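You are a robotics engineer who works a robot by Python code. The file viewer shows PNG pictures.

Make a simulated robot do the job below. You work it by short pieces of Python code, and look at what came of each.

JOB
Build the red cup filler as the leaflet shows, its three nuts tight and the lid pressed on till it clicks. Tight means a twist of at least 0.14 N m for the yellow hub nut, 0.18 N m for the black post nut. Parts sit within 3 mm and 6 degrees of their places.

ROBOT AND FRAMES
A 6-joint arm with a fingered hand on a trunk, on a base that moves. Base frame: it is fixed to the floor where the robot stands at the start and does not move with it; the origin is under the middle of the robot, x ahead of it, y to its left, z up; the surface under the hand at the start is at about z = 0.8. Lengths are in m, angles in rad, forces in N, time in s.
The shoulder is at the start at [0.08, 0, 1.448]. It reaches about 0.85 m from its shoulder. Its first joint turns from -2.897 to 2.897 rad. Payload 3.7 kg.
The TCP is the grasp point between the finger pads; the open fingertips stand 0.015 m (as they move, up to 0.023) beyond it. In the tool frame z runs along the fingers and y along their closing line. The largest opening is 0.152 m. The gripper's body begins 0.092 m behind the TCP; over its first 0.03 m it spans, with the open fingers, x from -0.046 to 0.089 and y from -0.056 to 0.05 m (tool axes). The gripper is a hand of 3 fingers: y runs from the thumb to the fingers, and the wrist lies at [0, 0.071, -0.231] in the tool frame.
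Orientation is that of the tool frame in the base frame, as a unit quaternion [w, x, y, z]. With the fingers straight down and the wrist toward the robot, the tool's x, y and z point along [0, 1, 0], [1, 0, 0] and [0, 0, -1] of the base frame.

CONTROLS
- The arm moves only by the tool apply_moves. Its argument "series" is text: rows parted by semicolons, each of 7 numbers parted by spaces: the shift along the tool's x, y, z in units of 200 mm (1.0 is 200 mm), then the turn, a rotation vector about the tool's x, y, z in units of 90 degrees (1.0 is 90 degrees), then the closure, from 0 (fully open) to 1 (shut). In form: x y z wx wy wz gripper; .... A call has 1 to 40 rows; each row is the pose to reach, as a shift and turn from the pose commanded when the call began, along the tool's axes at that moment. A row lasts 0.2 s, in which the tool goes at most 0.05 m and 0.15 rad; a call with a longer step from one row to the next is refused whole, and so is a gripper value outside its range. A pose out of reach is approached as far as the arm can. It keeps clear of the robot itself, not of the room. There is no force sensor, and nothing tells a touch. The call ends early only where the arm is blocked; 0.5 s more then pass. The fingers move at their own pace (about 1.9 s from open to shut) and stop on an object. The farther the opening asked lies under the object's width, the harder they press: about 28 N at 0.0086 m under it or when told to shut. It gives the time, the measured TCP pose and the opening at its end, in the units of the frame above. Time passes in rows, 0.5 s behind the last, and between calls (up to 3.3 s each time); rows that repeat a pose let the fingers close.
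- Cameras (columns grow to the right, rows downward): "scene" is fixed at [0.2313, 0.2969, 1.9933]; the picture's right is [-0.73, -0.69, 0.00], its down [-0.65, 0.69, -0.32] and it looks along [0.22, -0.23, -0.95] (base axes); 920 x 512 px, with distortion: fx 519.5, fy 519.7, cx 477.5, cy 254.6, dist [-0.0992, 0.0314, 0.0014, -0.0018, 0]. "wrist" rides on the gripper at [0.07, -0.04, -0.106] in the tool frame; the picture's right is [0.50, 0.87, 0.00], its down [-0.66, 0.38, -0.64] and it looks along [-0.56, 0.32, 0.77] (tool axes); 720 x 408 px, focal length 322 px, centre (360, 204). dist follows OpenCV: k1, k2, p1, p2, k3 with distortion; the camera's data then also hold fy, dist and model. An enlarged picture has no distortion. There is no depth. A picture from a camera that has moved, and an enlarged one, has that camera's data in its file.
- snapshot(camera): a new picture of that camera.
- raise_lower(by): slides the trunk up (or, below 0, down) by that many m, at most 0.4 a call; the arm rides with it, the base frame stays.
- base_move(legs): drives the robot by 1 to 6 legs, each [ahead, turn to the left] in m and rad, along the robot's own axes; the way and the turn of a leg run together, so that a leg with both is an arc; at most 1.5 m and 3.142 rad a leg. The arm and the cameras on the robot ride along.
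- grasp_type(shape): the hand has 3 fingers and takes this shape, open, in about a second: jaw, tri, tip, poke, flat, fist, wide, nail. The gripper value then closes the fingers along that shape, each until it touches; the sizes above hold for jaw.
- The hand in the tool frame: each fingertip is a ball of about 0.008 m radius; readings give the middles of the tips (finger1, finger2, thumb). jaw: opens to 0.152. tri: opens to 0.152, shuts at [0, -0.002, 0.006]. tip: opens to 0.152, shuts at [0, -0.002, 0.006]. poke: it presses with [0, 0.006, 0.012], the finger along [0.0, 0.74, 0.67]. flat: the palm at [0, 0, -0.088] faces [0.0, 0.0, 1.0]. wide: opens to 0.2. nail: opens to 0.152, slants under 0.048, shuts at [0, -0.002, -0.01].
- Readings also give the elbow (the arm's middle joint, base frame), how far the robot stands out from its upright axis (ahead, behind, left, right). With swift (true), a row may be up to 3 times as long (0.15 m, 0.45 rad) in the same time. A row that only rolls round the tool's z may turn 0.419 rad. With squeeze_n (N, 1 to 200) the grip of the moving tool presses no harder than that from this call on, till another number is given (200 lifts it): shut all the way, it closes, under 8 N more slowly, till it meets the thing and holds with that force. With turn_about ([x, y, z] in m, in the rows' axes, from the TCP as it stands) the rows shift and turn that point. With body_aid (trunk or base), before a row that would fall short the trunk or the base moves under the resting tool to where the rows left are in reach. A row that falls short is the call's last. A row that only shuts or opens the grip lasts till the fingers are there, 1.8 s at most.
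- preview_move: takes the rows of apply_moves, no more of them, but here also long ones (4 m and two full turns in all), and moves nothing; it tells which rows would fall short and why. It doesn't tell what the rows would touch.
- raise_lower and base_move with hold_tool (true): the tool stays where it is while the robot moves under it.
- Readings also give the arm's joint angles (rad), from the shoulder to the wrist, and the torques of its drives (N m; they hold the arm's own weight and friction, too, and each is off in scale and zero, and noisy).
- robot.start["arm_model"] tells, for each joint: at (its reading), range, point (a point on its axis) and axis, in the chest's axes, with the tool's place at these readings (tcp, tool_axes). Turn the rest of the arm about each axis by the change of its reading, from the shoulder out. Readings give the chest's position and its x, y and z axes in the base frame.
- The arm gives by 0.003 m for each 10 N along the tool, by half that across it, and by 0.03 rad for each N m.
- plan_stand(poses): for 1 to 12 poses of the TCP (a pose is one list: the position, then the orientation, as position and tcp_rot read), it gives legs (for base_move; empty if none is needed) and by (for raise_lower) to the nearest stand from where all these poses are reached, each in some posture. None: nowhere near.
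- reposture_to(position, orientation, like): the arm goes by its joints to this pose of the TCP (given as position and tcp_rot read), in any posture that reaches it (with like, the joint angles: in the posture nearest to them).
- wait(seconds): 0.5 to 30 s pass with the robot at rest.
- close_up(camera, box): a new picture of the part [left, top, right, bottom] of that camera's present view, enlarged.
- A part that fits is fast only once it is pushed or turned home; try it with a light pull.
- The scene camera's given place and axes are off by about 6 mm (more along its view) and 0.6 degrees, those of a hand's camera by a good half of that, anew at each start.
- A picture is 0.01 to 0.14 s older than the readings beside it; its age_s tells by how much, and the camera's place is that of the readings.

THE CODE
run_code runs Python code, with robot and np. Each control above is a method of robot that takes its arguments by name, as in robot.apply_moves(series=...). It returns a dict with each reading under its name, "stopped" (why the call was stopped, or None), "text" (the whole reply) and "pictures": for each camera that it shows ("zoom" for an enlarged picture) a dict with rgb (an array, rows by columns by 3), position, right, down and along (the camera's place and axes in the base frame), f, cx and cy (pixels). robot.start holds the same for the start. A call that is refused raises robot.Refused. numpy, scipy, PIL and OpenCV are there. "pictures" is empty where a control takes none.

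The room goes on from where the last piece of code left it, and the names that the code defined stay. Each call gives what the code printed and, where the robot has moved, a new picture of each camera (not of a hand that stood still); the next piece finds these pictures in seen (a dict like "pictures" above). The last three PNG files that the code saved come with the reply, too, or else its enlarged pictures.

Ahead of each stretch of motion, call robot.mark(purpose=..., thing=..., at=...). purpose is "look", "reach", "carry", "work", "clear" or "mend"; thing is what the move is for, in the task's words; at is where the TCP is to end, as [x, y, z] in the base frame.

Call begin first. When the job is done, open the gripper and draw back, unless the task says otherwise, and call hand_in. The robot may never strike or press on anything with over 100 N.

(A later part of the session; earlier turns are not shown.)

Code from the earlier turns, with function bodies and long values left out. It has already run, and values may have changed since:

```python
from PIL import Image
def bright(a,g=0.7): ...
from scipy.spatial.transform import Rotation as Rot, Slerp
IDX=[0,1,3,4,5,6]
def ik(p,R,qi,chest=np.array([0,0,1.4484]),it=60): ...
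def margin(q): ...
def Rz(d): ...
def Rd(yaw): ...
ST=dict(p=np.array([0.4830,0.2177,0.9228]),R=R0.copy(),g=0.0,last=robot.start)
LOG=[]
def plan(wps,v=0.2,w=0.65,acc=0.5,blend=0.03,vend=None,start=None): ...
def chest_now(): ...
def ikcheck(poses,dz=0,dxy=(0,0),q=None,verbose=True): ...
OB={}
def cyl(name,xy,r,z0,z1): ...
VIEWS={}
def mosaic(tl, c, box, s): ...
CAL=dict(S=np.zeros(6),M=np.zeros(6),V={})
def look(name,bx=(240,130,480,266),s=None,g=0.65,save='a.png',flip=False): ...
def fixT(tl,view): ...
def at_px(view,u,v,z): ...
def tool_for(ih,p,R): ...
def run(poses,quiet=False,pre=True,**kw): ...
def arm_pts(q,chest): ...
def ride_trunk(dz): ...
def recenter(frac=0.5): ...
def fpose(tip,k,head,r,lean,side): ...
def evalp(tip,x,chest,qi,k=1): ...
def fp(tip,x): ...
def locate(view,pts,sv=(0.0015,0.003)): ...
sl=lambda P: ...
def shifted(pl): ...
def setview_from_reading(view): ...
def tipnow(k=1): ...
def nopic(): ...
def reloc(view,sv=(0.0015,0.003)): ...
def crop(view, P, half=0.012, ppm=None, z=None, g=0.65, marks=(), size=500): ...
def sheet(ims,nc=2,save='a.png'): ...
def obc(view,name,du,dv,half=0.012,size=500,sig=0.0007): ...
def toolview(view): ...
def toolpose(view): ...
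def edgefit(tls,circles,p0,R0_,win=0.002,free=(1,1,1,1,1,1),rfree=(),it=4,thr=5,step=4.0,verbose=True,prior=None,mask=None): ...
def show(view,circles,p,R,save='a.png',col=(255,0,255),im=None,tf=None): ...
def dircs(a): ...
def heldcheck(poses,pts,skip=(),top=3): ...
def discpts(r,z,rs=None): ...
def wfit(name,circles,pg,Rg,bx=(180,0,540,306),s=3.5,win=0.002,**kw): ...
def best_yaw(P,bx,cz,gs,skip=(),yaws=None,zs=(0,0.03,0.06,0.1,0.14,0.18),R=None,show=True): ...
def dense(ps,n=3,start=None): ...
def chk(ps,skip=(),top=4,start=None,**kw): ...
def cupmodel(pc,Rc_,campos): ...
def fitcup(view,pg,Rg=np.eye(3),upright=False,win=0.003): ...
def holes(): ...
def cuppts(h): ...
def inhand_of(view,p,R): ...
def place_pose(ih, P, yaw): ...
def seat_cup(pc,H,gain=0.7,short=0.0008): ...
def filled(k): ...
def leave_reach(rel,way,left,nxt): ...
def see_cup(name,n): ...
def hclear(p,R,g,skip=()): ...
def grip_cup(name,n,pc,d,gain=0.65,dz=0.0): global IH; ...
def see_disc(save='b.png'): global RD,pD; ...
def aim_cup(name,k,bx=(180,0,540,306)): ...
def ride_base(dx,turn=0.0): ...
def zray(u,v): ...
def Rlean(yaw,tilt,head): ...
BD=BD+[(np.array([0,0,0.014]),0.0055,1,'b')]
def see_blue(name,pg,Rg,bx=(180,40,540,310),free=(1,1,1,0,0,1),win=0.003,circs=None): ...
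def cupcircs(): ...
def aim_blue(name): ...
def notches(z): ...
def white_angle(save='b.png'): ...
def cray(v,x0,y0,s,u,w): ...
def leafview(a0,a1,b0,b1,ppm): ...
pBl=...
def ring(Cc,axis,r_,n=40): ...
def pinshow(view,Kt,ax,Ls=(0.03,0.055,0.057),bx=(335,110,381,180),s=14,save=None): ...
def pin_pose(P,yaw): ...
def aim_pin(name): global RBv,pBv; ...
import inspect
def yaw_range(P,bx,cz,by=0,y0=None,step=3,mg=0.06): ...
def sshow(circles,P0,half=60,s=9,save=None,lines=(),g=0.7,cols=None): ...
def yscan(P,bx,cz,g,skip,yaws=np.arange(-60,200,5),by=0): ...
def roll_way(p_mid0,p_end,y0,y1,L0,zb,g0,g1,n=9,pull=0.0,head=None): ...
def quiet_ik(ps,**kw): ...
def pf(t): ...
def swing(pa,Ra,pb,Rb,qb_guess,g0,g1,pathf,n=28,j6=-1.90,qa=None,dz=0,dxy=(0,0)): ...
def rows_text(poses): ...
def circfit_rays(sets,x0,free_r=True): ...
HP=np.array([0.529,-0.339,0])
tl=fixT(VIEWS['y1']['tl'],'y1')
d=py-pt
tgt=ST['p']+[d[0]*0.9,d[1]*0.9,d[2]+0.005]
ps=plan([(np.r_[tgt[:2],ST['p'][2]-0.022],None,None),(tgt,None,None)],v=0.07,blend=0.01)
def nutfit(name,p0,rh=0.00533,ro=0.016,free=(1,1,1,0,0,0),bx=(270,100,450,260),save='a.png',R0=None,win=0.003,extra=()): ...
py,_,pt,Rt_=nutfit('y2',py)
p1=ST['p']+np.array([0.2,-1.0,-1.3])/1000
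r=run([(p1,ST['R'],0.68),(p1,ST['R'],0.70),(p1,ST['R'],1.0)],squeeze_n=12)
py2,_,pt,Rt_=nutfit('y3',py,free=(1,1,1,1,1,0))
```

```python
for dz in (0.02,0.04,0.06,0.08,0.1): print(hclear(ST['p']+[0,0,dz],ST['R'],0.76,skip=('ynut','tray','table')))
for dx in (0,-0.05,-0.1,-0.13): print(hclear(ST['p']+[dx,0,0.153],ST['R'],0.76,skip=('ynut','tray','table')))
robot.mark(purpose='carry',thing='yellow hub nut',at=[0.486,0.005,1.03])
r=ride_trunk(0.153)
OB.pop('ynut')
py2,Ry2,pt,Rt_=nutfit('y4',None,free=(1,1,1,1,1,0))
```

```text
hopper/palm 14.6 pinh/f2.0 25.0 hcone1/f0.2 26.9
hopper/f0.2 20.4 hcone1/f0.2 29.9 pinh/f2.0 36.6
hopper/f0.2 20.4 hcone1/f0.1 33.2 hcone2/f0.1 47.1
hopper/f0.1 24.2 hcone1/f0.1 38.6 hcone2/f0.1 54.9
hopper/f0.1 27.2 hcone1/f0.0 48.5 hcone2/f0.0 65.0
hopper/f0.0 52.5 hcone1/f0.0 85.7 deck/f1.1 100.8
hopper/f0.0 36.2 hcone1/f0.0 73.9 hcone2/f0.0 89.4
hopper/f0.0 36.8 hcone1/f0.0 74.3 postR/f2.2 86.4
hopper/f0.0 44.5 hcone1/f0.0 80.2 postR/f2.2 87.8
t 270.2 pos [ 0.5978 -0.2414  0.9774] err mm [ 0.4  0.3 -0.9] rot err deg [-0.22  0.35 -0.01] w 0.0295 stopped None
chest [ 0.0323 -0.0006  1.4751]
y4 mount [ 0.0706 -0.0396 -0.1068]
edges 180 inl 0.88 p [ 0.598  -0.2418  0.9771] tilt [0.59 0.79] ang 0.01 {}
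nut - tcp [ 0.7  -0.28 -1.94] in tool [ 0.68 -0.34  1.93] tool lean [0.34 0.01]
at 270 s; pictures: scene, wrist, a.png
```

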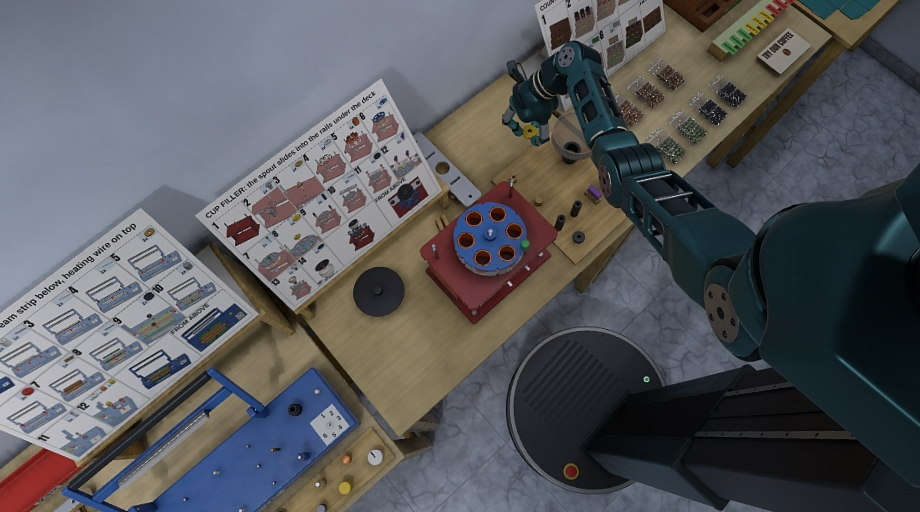

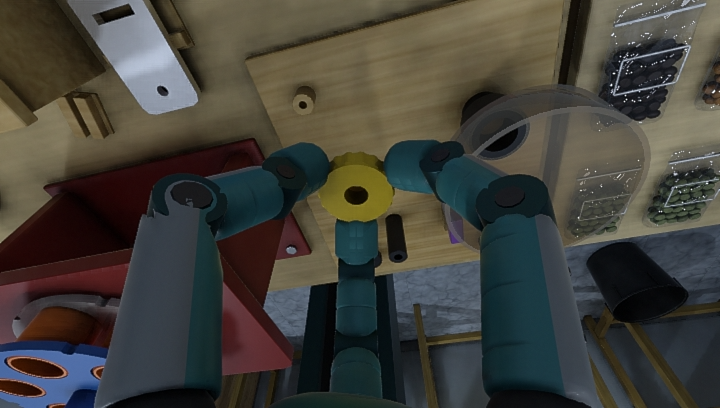

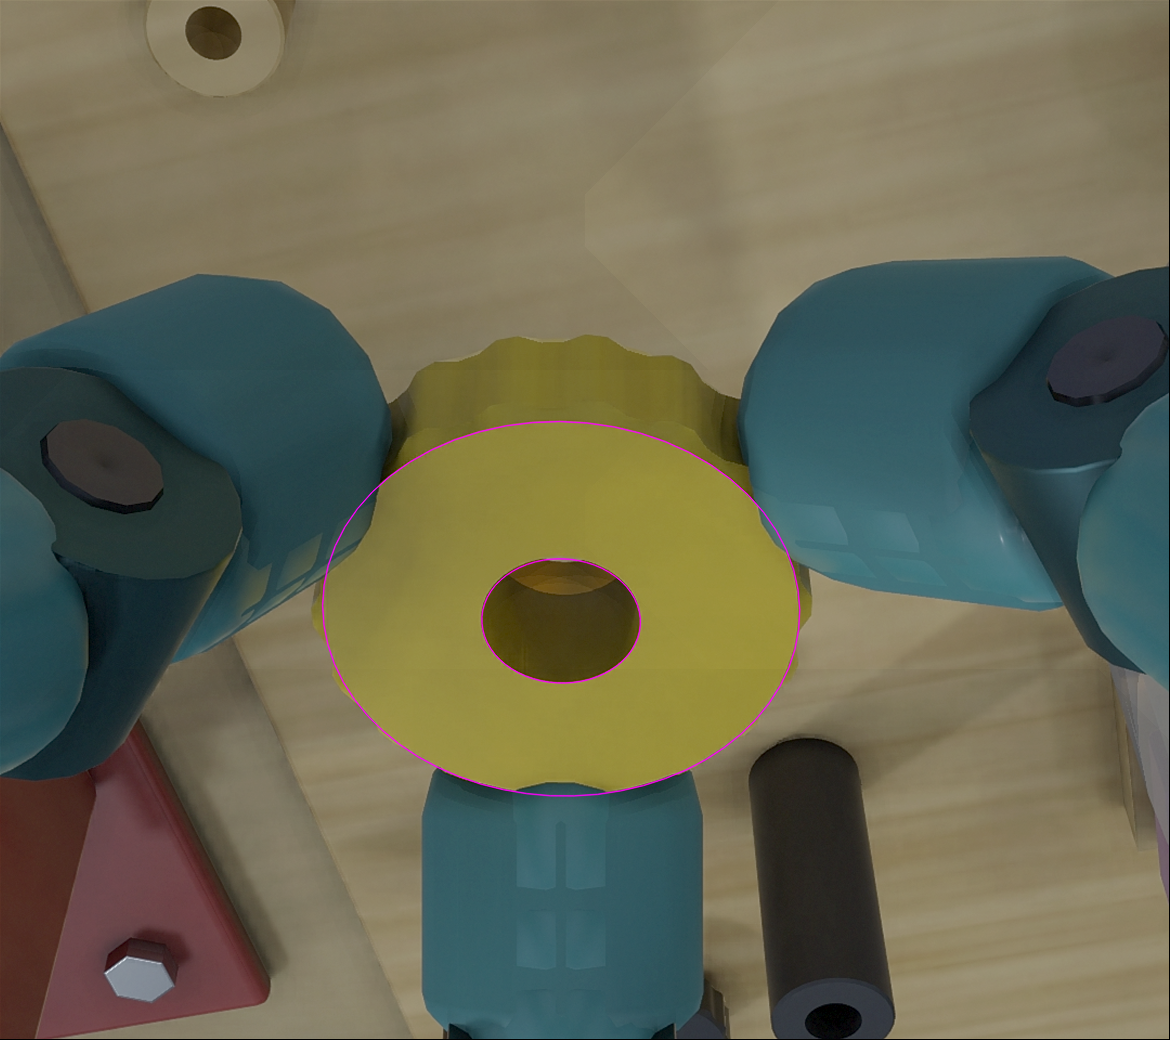

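```python
def feas(P,yaw,bx,cz,by=0,R=None):
    az=np.arctan2(P[1]-by,P[0]-bx); rel=(np.radians(yaw)-az+np.pi)%(2*np.pi)-np.pi; s=np.sign(rel)
    q,e=ik(np.array(P,float),Rd(yaw) if R is None else R,[-az,0.3,0,1.4,-0.5*s,-1.4,-rel-0.2*s],chest=np.array([bx,by,cz]),it=25)
    return e<5e-4 and margin(q)>0.04 and q[3]>0.3 and q[1]>-0.28,q
for bx in (-0.13,-0.12,-0.11,-0.10,-0.09):
    print(bx,[yaw_range((0.486,0.005,z),bx,1.475,y0=230,mg=0.07,step=2) for z in (1.02,1.035,1.05)], feas((0.486,0.005,1.03),280,bx,1.475)[1][IDX].round(2))
ih=inhand_of('y4',py2,Ry2); print(ih); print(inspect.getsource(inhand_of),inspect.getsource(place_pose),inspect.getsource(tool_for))
```

```text
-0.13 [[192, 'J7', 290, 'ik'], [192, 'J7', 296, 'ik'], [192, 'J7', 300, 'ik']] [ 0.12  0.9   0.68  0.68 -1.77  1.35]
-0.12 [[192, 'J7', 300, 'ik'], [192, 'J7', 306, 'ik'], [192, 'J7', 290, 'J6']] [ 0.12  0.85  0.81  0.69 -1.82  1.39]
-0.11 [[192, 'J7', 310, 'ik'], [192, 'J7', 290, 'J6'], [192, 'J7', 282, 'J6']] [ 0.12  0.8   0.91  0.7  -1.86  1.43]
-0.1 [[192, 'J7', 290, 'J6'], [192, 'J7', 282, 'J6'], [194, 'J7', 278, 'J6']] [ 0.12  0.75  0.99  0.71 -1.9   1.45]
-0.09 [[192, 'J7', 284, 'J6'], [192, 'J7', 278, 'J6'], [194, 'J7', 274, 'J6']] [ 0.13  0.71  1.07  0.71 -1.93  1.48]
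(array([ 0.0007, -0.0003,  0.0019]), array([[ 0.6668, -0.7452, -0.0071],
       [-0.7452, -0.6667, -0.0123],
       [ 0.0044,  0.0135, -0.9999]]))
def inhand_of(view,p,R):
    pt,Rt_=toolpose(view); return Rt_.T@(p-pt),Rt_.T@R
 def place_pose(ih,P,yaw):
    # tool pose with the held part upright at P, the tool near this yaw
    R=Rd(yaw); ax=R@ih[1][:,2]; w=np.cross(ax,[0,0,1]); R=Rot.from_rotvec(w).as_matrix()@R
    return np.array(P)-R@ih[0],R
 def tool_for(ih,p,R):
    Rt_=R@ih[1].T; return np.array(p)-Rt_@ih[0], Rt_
at 270 s; pictures: none, as the robot has not moved
```

```python
for nm,u_,v_ in (('bin base',1235,490),('bin base2',1180,500),('leg',835,598),('leg2',1212,600),('leg3',515,692),('wall',830,690),('leg4',550,730)):
    print(nm,at_px('y0',u_,v_,0.0))
print(ST['last']['stands out'],ST['last']['robot x, y, heading'])
print(min(l[2]['robot x, y, heading'][0] for l in LOG))
```

```text
bin base [-0.9127 -1.1471  0.    ]
bin base2 [-0.9095 -1.0162  0.    ]
leg [-1.0635 -0.0648  0.    ]
leg2 [-1.4485 -1.17    0.    ]
leg3 [-1.2817  1.1669  0.    ]
wall [-1.6392  0.072   0.    ]
leg4 [-1.6063  1.1961  0.    ]
[0.671, 0.268, 0.304, 0.355] [0.0305, -0.0002, 0.006]
-0.1177
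at 270 s; pictures: none, as the robot has not moved
```

```python
r=ride_base(-0.142); print(chest_now()[0])
HUB=np.array([0.4861,0.0054,1.0176])
p1,R1=place_pose(ih,HUB+[0,0,0.014+0.006],285)
ps=plan([(np.array([0.457,-0.19,1.045]),Rd(235),None),(np.array([0.475,-0.05,1.056]),Rd(265),None),(p1+[0,0,0.008],R1,None),(p1,R1,None,0.04)],v=0.18,blend=0.03)
qs=chk([(p,R,0.76) for p,R,g in ps],top=5,start=(ST['p'],ST['R'],0.76))
print(p1,ST['p'])
```

```text
t 272.1 pos [ 0.4529 -0.2443  0.9798] err mm [-1.7 -2.9  0.1] rot err deg [ 0.04  0.39 -0.05] w 0.0296 stopped None
chest [-0.1108 -0.0002  1.4762] [-0.1119, 0.0009, 0.011]
[-0.1108 -0.0002  1.4762]
rows 36 ik err 0.0000 margin 0.07 end q [ 0.13  0.84  0.85  0.69 -1.91  1.35] max dq 0.05
clear: postC 16mm(f0.0,row 35), bhub 21mm(f0.0,row 35), postR 33mm(f0.0,row 18), wdisc 34mm(f0.0,row 35), pin 38mm(f1.0,row 35)
[0.4856 0.0049 1.0395] [ 0.4535 -0.243   0.9802]
at 272 s; pictures: scene, wrist
```

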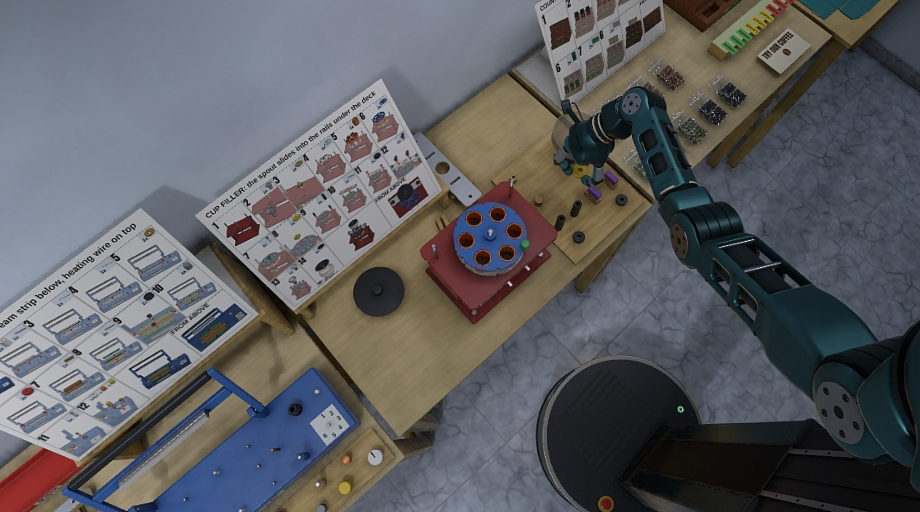

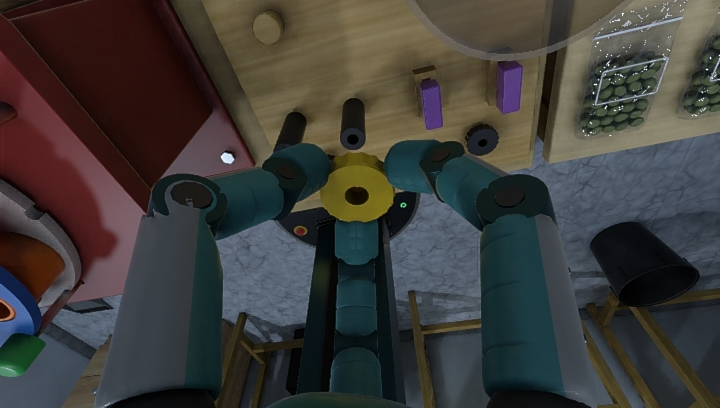

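```python
img=look('y5',(240,30,560,200),s=4,save='b.png'); CAL['V']['y5']=np.zeros(6)
r=run(ps)
def aim_hub(name,p0=None):
    look(name,(120,20,600,300),s=2.9,save=None); CAL['V'][name]=np.zeros(6); tl=fixT(VIEWS[name]['tl'],name); pt,Rt_=toolpose(name)
    pB,RB=edgefit([tl],[(c_,r_,0,g_) for c_,r_,_,g_ in BD[:7]],pBl,Rz(-4.7),win=0.003,free=(1,1,1,0,0,1),it=6)
    pn,Rn=edgefit([tl],[((0,0,0),0.00533,0,'h'),((0,0,0),0.016,0,'o')],pt+Rt_@ih[0] if p0 is None else p0,np.eye(3),win=0.002,free=(1,1,1,1,1,0),it=6)
    im=show(name,BD[:7],pB,RB,save=None); show(name,[((0,0,0),0.00533),((0,0,0),0.016)],pn,Rn,im=im,col=(0,255,255))
    d=pn-0.014*Rn[:,2]-(pB+[0,0,0.025]); print('nut bottom - post top mm',(d*1000).round(2),'nut tilt',np.degrees(Rn[:2,2]).round(2),'nut in tool',(Rt_.T@(pn-pt)*1000).round(2),'view off',((pB-pBl)*1000).round(1))
    return d,pn,Rn,pB
d,pn,Rn,pB=aim_hub('y6'); print(pBl)
```

```text
y5 mount [ 0.0707 -0.0414 -0.1042]
t 275.0 pos [0.4867 0.005  1.0392] err mm [ 1.1  0.1 -0.3] rot err deg [ 0.02  0.2  -0.07] w 0.0296 stopped None
y6 mount [ 0.0691 -0.0418 -0.105 ]
edges 486 inl 0.94 p [0.485  0.0066 0.9925] tilt [0. 0.] ang -5.06 {}
edges 179 inl 0.87 p [0.4851 0.0064 1.0373] tilt [ 0.41 -0.64] ang -0.01 {}
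nut bottom - post top mm [-0.   -0.06  5.84] nut tilt [ 0.41 -0.64] nut in tool [ 0.71 -0.04  1.86] view off [-0.8  1.4 -0.1]
[0.4858 0.0051 0.9926]
at 275 s; pictures: scene, wrist, b.png, a.png
```

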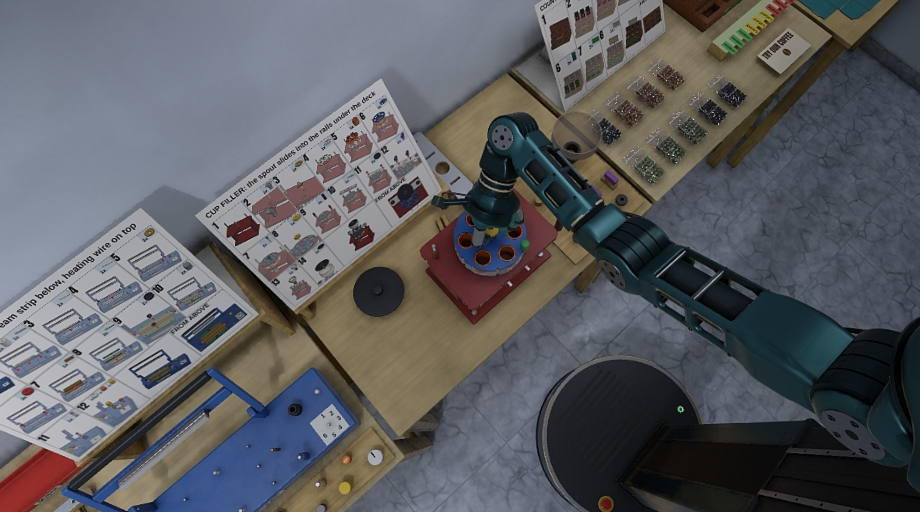

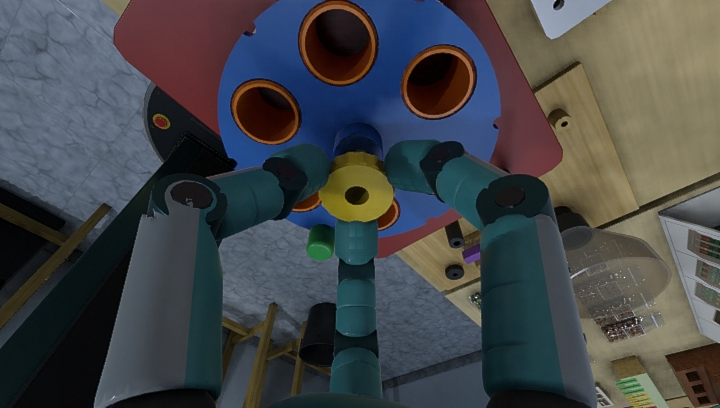

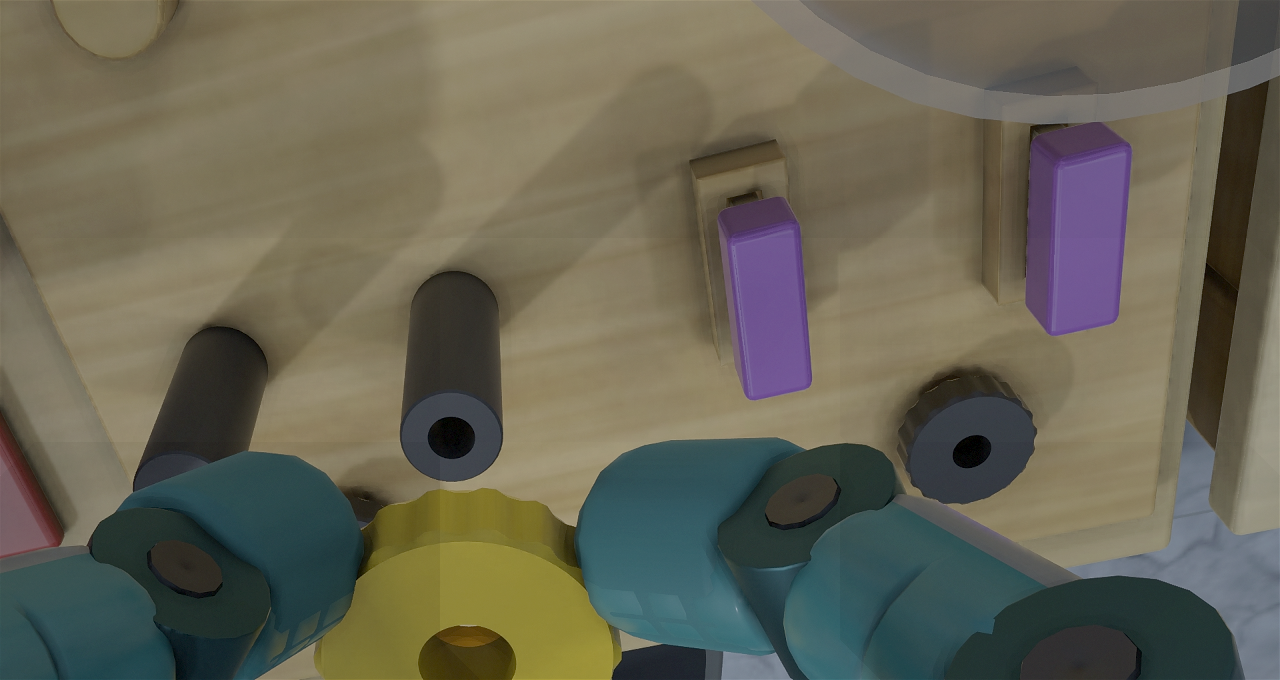

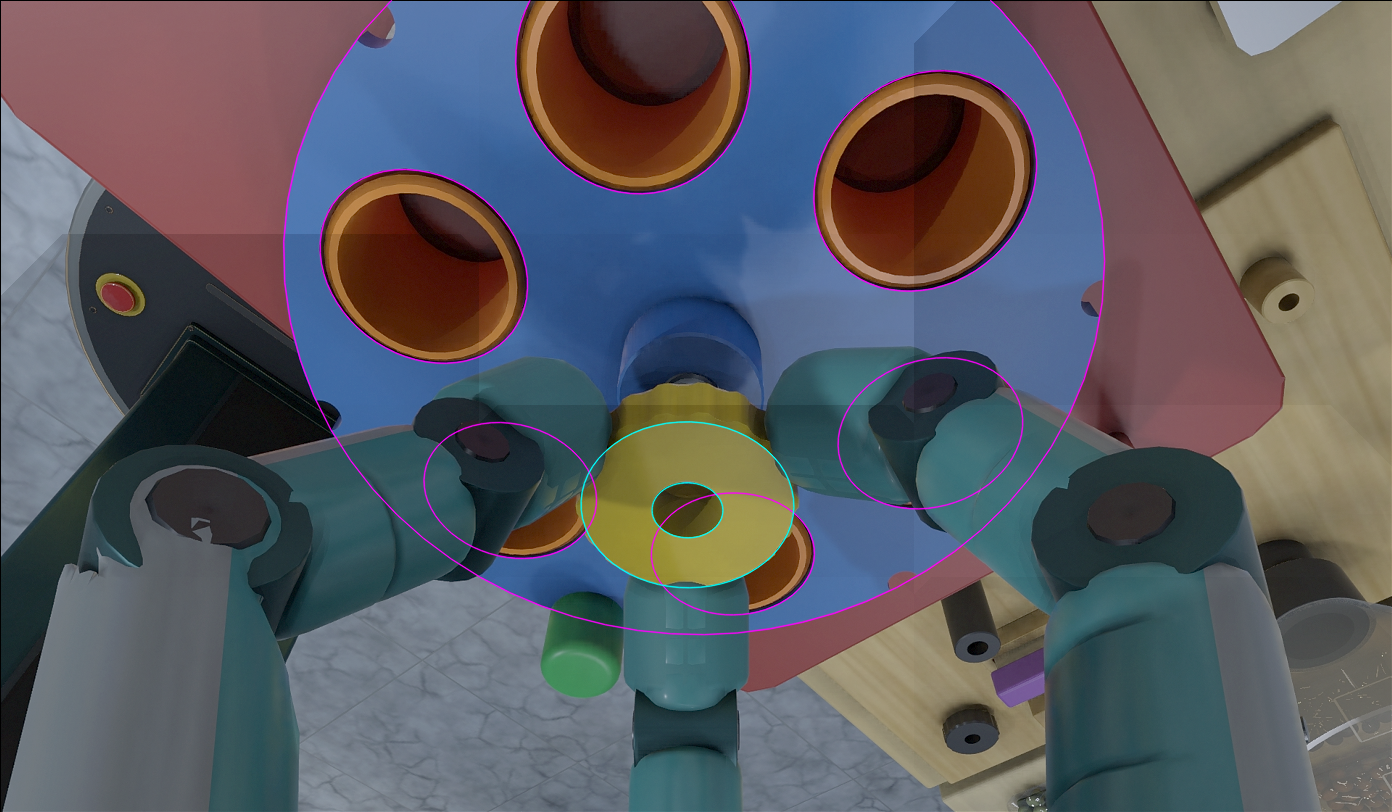

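```python
print(ST['last']['joint torques'])
r=run(plan([(ST['p']+[0.0002,0.0002,-0.010],None,None)],v=0.02))
print(r['joint torques'])
d,pn,Rn,pB=aim_hub('y7')
```

```text
[-1.16, 20.36, 1.24, 3.1, 0.28, -0.26, 0.18]
t 276.1 pos [0.4862 0.0047 1.0288] err mm [ 0.4 -0.4 -0.7] rot err deg [ 0.03  0.08 -0.07] w 0.0296 stopped None
[-1.54, 18.68, 1.34, 1.95, 0.12, -0.1, 0.11]
y7 mount [ 0.0693 -0.0414 -0.1058]
edges 506 inl 0.94 p [0.4853 0.0055 0.9928] tilt [0. 0.] ang -4.91 {}
edges 179 inl 0.88 p [0.4852 0.0054 1.0279] tilt [0.04 0.04] ang 0.00 {}
nut bottom - post top mm [-0.16 -0.1  -3.86] nut tilt [0.04 0.04] nut in tool [0.6  0.01 1.69] view off [-0.5  0.3  0.2]
at 276 s; pictures: scene, wrist, a.png
```

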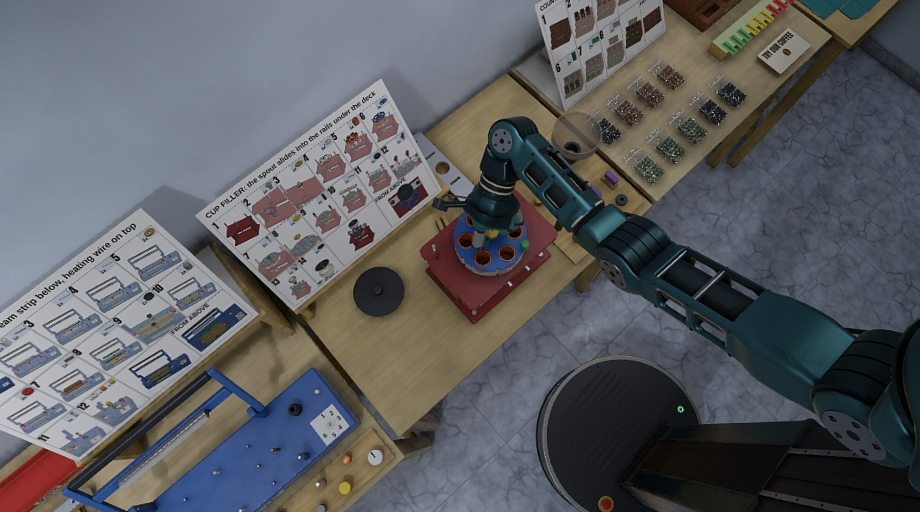

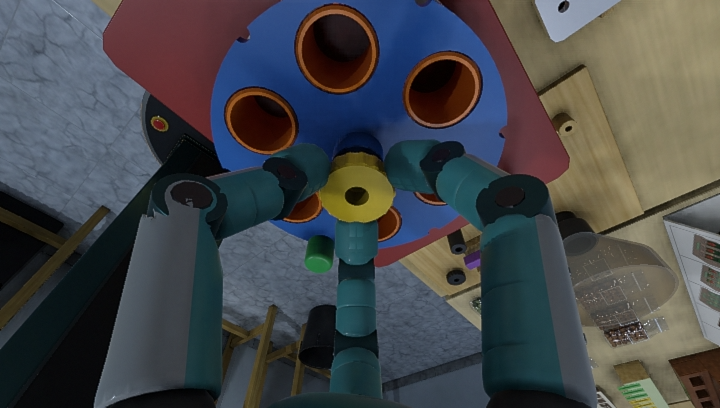

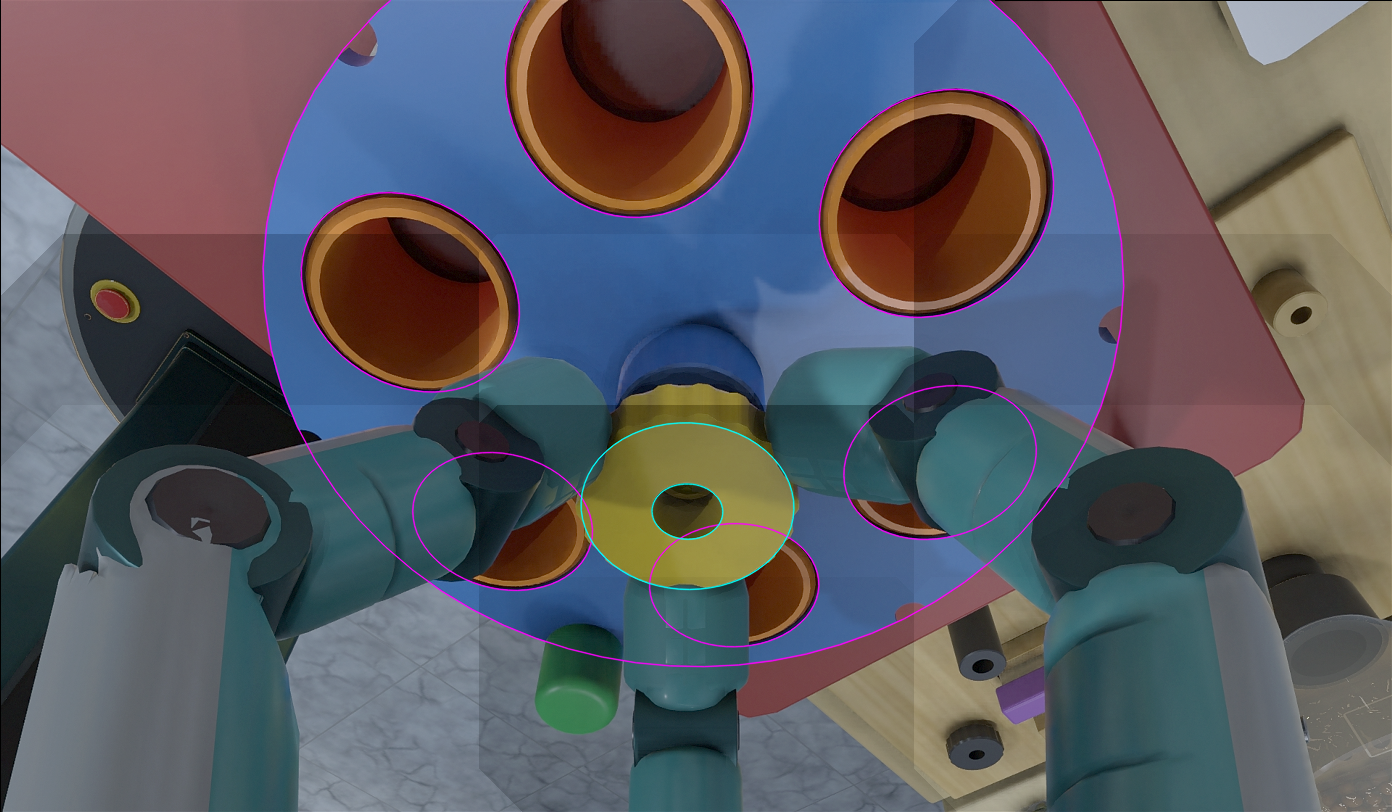

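```python
robot.mark(purpose='work',thing='yellow hub nut',at=[0.486,0.005,1.023])
def twist(deg,dz,ctr_tool,n=None,g=None,R_end=None):
    n=n or int(np.ceil(abs(np.radians(deg))/0.135))+1; c=ST['p']+ST['R']@ctr_tool; out=[]
    s=np.r_[0.5,np.ones(n-2),0.5]; s=np.cumsum(s)/s.sum()
    for t in s:
        D=Rz(deg*t); out.append((c+D@(ST['p']-c)+[0,0,dz*t],D@ST['R'],ST['g'] if g is None else g))
    return out
ps=twist(-90,-0.0012,np.array([0.0006,0,0.0017]))
chk([(p,R,0.76) for p,R,g in ps],top=3,start=(ST['p'],ST['R'],0.76))
r=run(ps); print(r['joint torques'],r['fingertips'])
d,pn,Rn,pB=aim_hub('y8')
```

```text
rows 39 ik err 0.0000 margin 0.14 end q [ 0.04  0.5   1.46  0.2  -1.28  2.86] max dq 0.05
clear: postC 10mm(f0.0,row 38), bhub 11mm(f0.0,row 38), wdisc 22mm(f0.0,row 38)
t 279.2 pos [0.4871 0.0054 1.0289] err mm [ 1.  -0.4  0.6] rot err deg [ 0.    0.57 -0.2 ] w 0.0294 stopped None
[-1.02, 16.02, 1.17, 2.59, -0.49, 0.85, -0.05] [[0.0211, 0.0113, 0.0062], [-0.0192, 0.0106, 0.0059], [-0.0002, -0.0221, 0.0053]]
y8 mount [ 0.0677 -0.0395 -0.1049]
edges 551 inl 0.94 p [0.4859 0.008  0.9919] tilt [0. 0.] ang -4.99 {}
edges 179 inl 0.89 p [0.4858 0.0075 1.0268] tilt [-0.13 -0.07] ang 0.00 {}
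nut bottom - post top mm [-0.1  -0.52 -4.11] nut tilt [-0.13 -0.07] nut in tool [0.55 0.13 1.68] view off [ 0.1  2.9 -0.7]
at 279 s; pictures: scene, wrist, a.png
```

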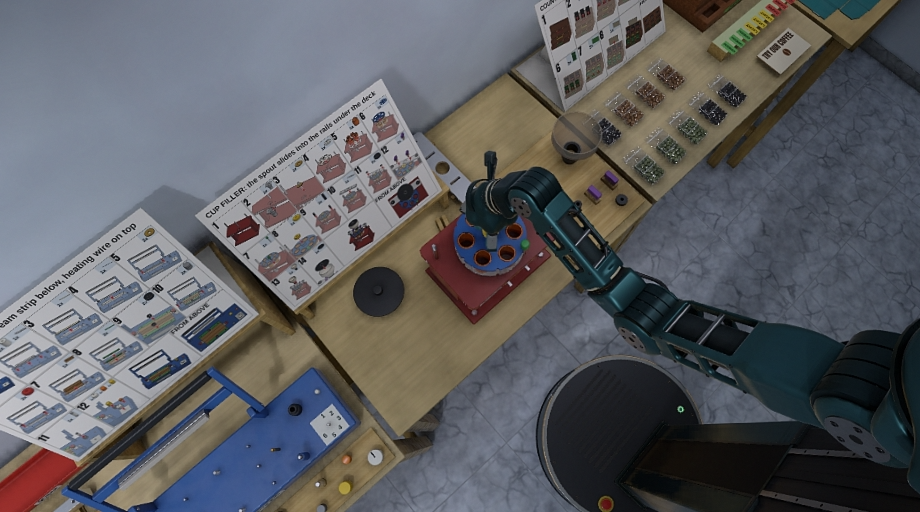

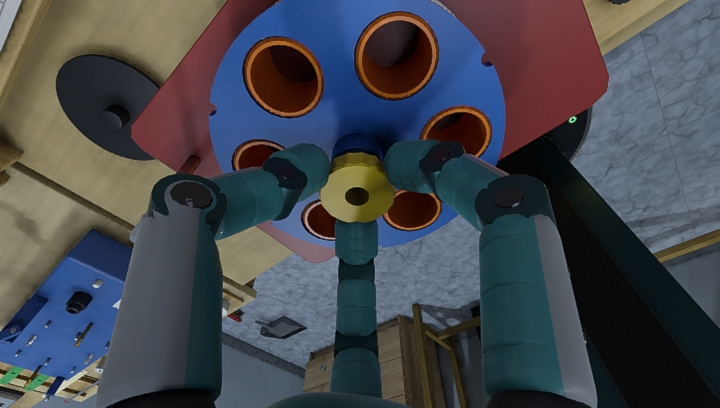

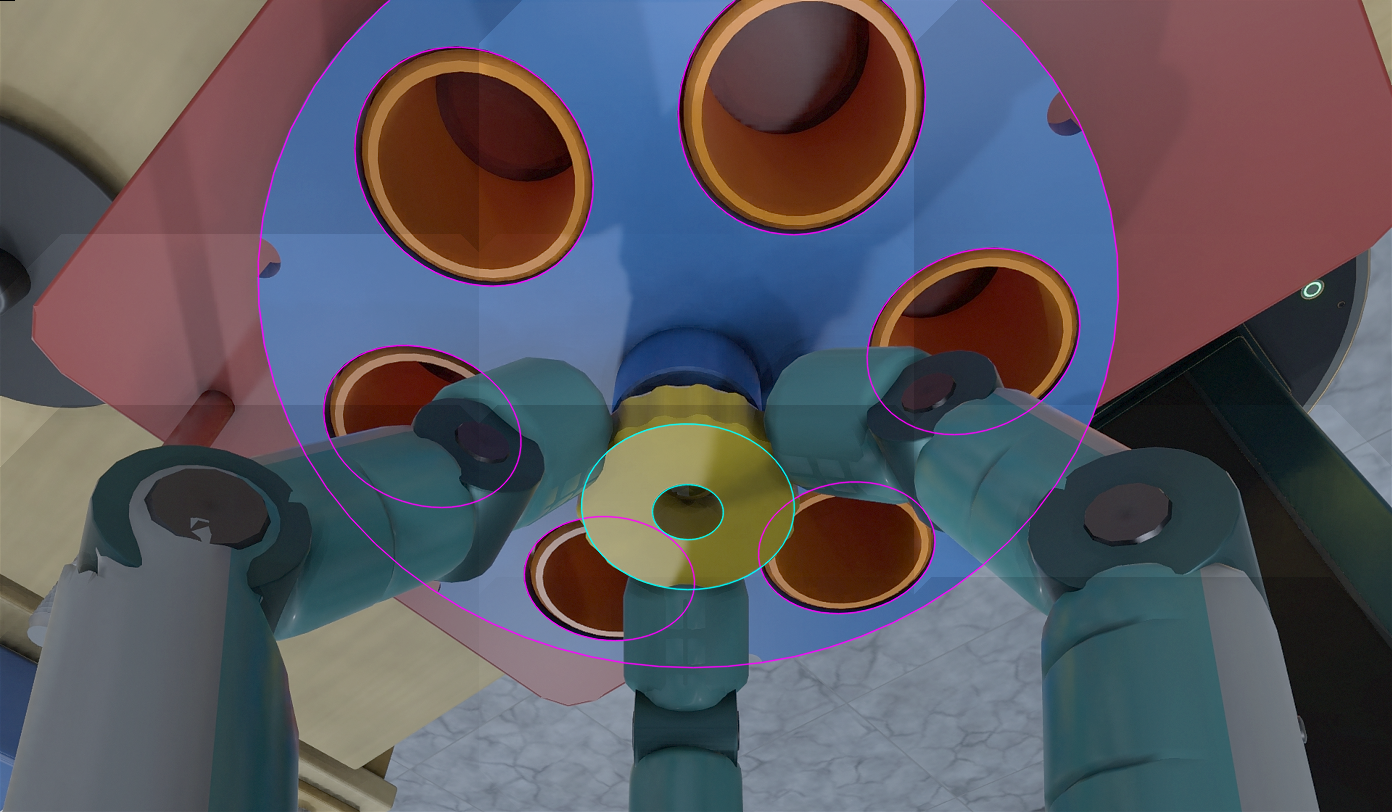

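```python
r=run([(ST['p'].copy(),ST['R'].copy(),0.71)]); print(r['joint torques'],r['fingertips'])
d,pn,Rn,pB=aim_hub('y9')
V=VIEWS['y9']; Image.fromarray(bright(mosaic(V['tl'],V['c'],(300,120,420,235),9),0.6)).save('b.png')
```

```text
t 280.4 pos [0.4871 0.0041 1.0271] err mm [ 1.  -1.7 -1.2] rot err deg [-0.09  0.64 -0.04] w 0.0452 stopped None
[-1.24, 16.83, 1.2, 3.42, -0.14, 0.58, 0.14] [[0.0261, 0.0143, 0.0066], [-0.0274, 0.0157, 0.0054], [0.0002, -0.0303, 0.0058]]
y9 mount [ 0.07   -0.0406 -0.1049]
edges 550 inl 0.94 p [0.4875 0.0059 0.9918] tilt [0. 0.] ang -4.99 {}
edges 179 inl 0.94 p [0.4872 0.0055 1.0266] tilt [-0.24 -0.17] ang 0.05 {}
nut bottom - post top mm [-0.21 -0.39 -4.19] nut tilt [-0.24 -0.17] nut in tool [-0.76  0.28 -0.01] view off [ 1.7  0.8 -0.8]
at 280 s; pictures: scene, wrist, a.png, b.png
```

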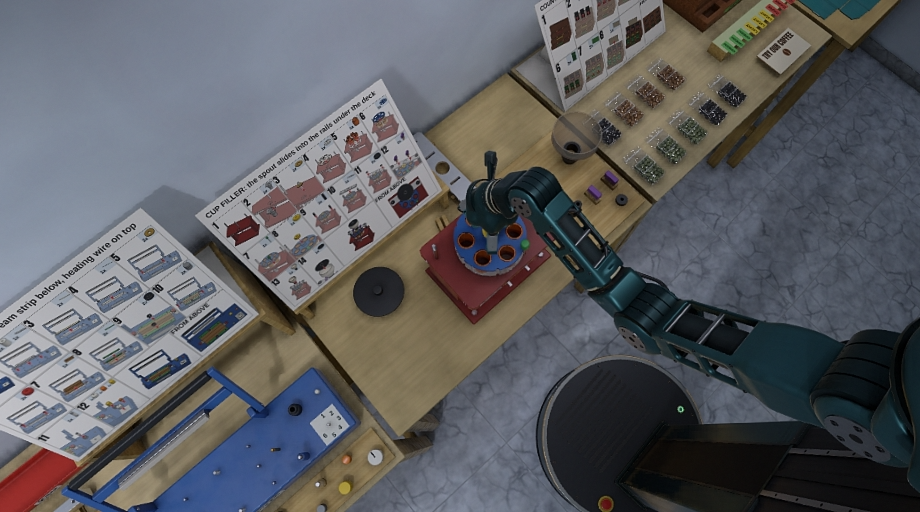

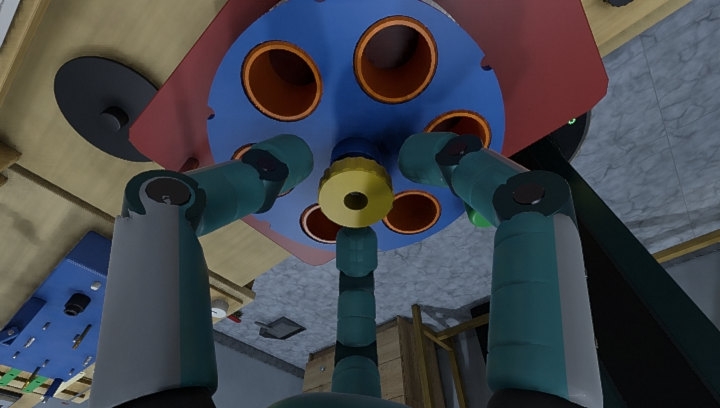

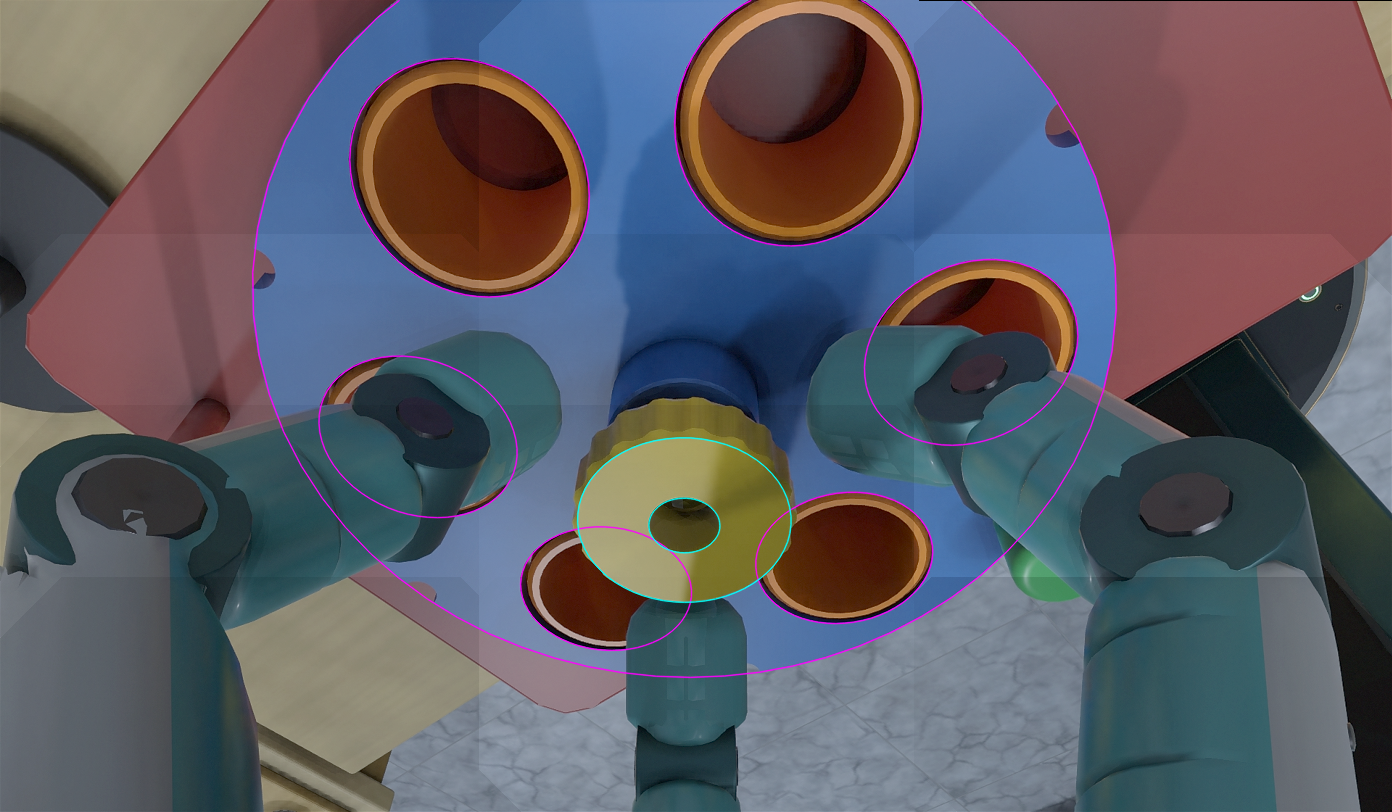

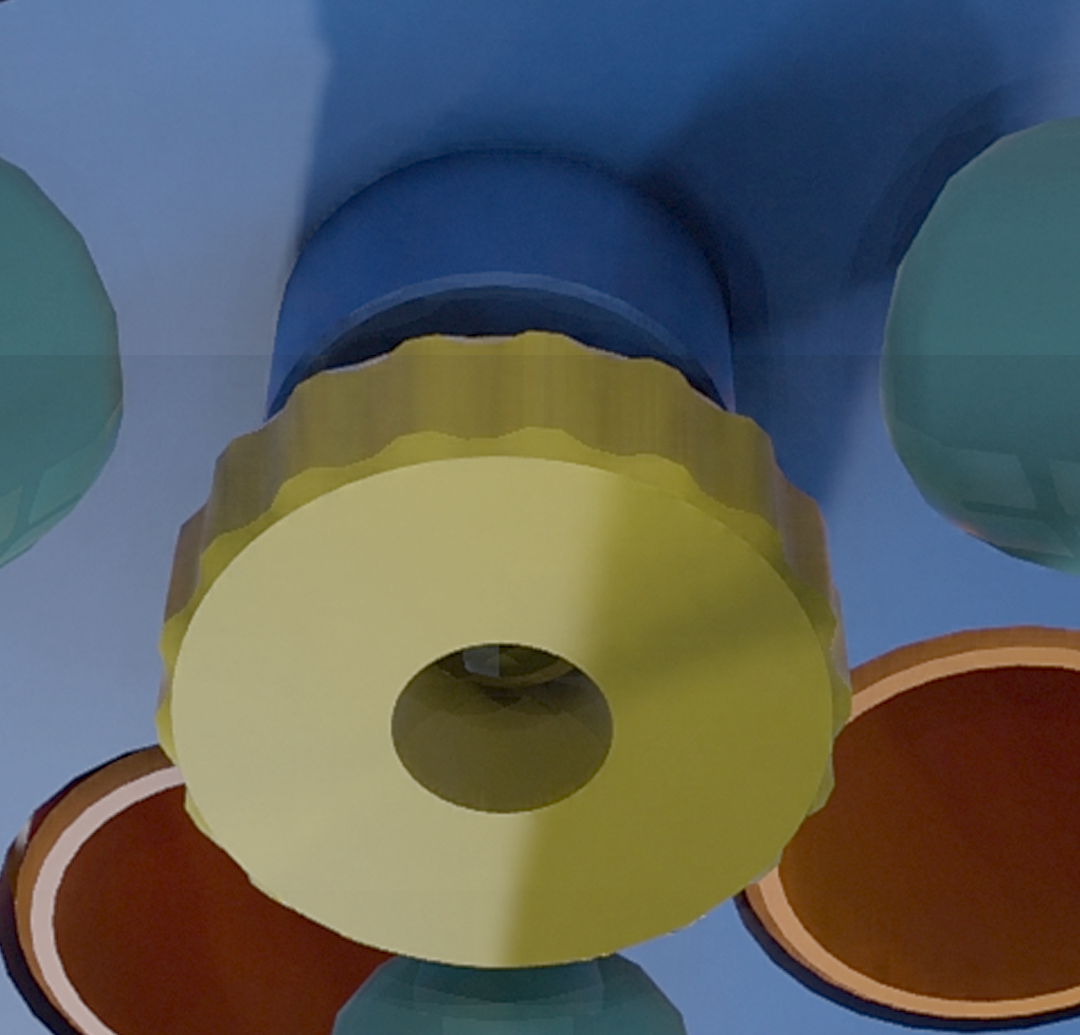

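```python
def roll_rows(p,y0,y1,g,n=6,z1=None):
    s=np.sin(np.pi*(np.arange(n)+0.5)/n)**0.75; s=np.cumsum(s)/s.sum()
    return [(np.array(p) if z1 is None else np.r_[p[:2],p[2]+(z1-p[2])*t],Rd(y0+(y1-y0)*t),g) for t in s]
def cycle(p,ylo,yhi,go=0.72,n=6,last_open=True,z1=None):
    rows=roll_rows(p,ylo,yhi,go,n)+[(np.array(p),Rd(yhi),1.0)]+roll_rows(p,yhi,ylo,1.0,n,z1)
    if last_open: rows+=[(rows[-1][0],Rd(ylo),go)]
    return rows
pc=np.array([0.486,0.0058,1.0284])
ps=[(pc,Rd(198),0.71)]+roll_rows(pc,198,289,0.71)+[(pc,Rd(289),1.0)]+roll_rows(pc,289,194,1.0)
print(np.degrees(max(Rot.from_matrix(a[1].T@b[1]).magnitude() for a,b in zip(ps,ps[1:]))))
ikcheck(ps)
try:
    r=run(ps); print(r['joint torques'],r['fingertips'])
    d,pn,Rn,pB=aim_hub('y10')
except robot.Refused as e: print('refused',e)
```

```text
21.951680675524717
rows 14 ik err 0.0000 margin 0.11 end q [ 0.03  0.5   1.46  0.18 -1.29  2.88] max dq 0.37
t 284.8 pos [0.488  0.005  1.0273] err mm [ 2.  -0.8 -1.1] rot err deg [ 0.16  0.02 -0.1 ] w 0.0307 stopped None
[-1.7, 19.93, 1.14, 3.75, -0.12, 1.56, 0.13] [[0.018, 0.0112, 0.0053], [-0.0196, 0.011, 0.0069], [-0.0003, -0.0226, 0.0058]]
y10 mount [ 0.0699 -0.0378 -0.1048]
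edges 554 inl 0.94 p [0.4856 0.0059 0.9925] tilt [0. 0.] ang -5.03 {}
edges 180 inl 0.93 p [0.4854 0.0054 1.0269] tilt [-0.02 -0.05] ang 0.01 {}
nut bottom - post top mm [-0.22 -0.46 -4.6 ] nut tilt [-0.02 -0.05] nut in tool [-0.37 -0.15  0.02] view off [-0.2  0.8 -0.1]
at 285 s; pictures: scene, wrist, a.png
```

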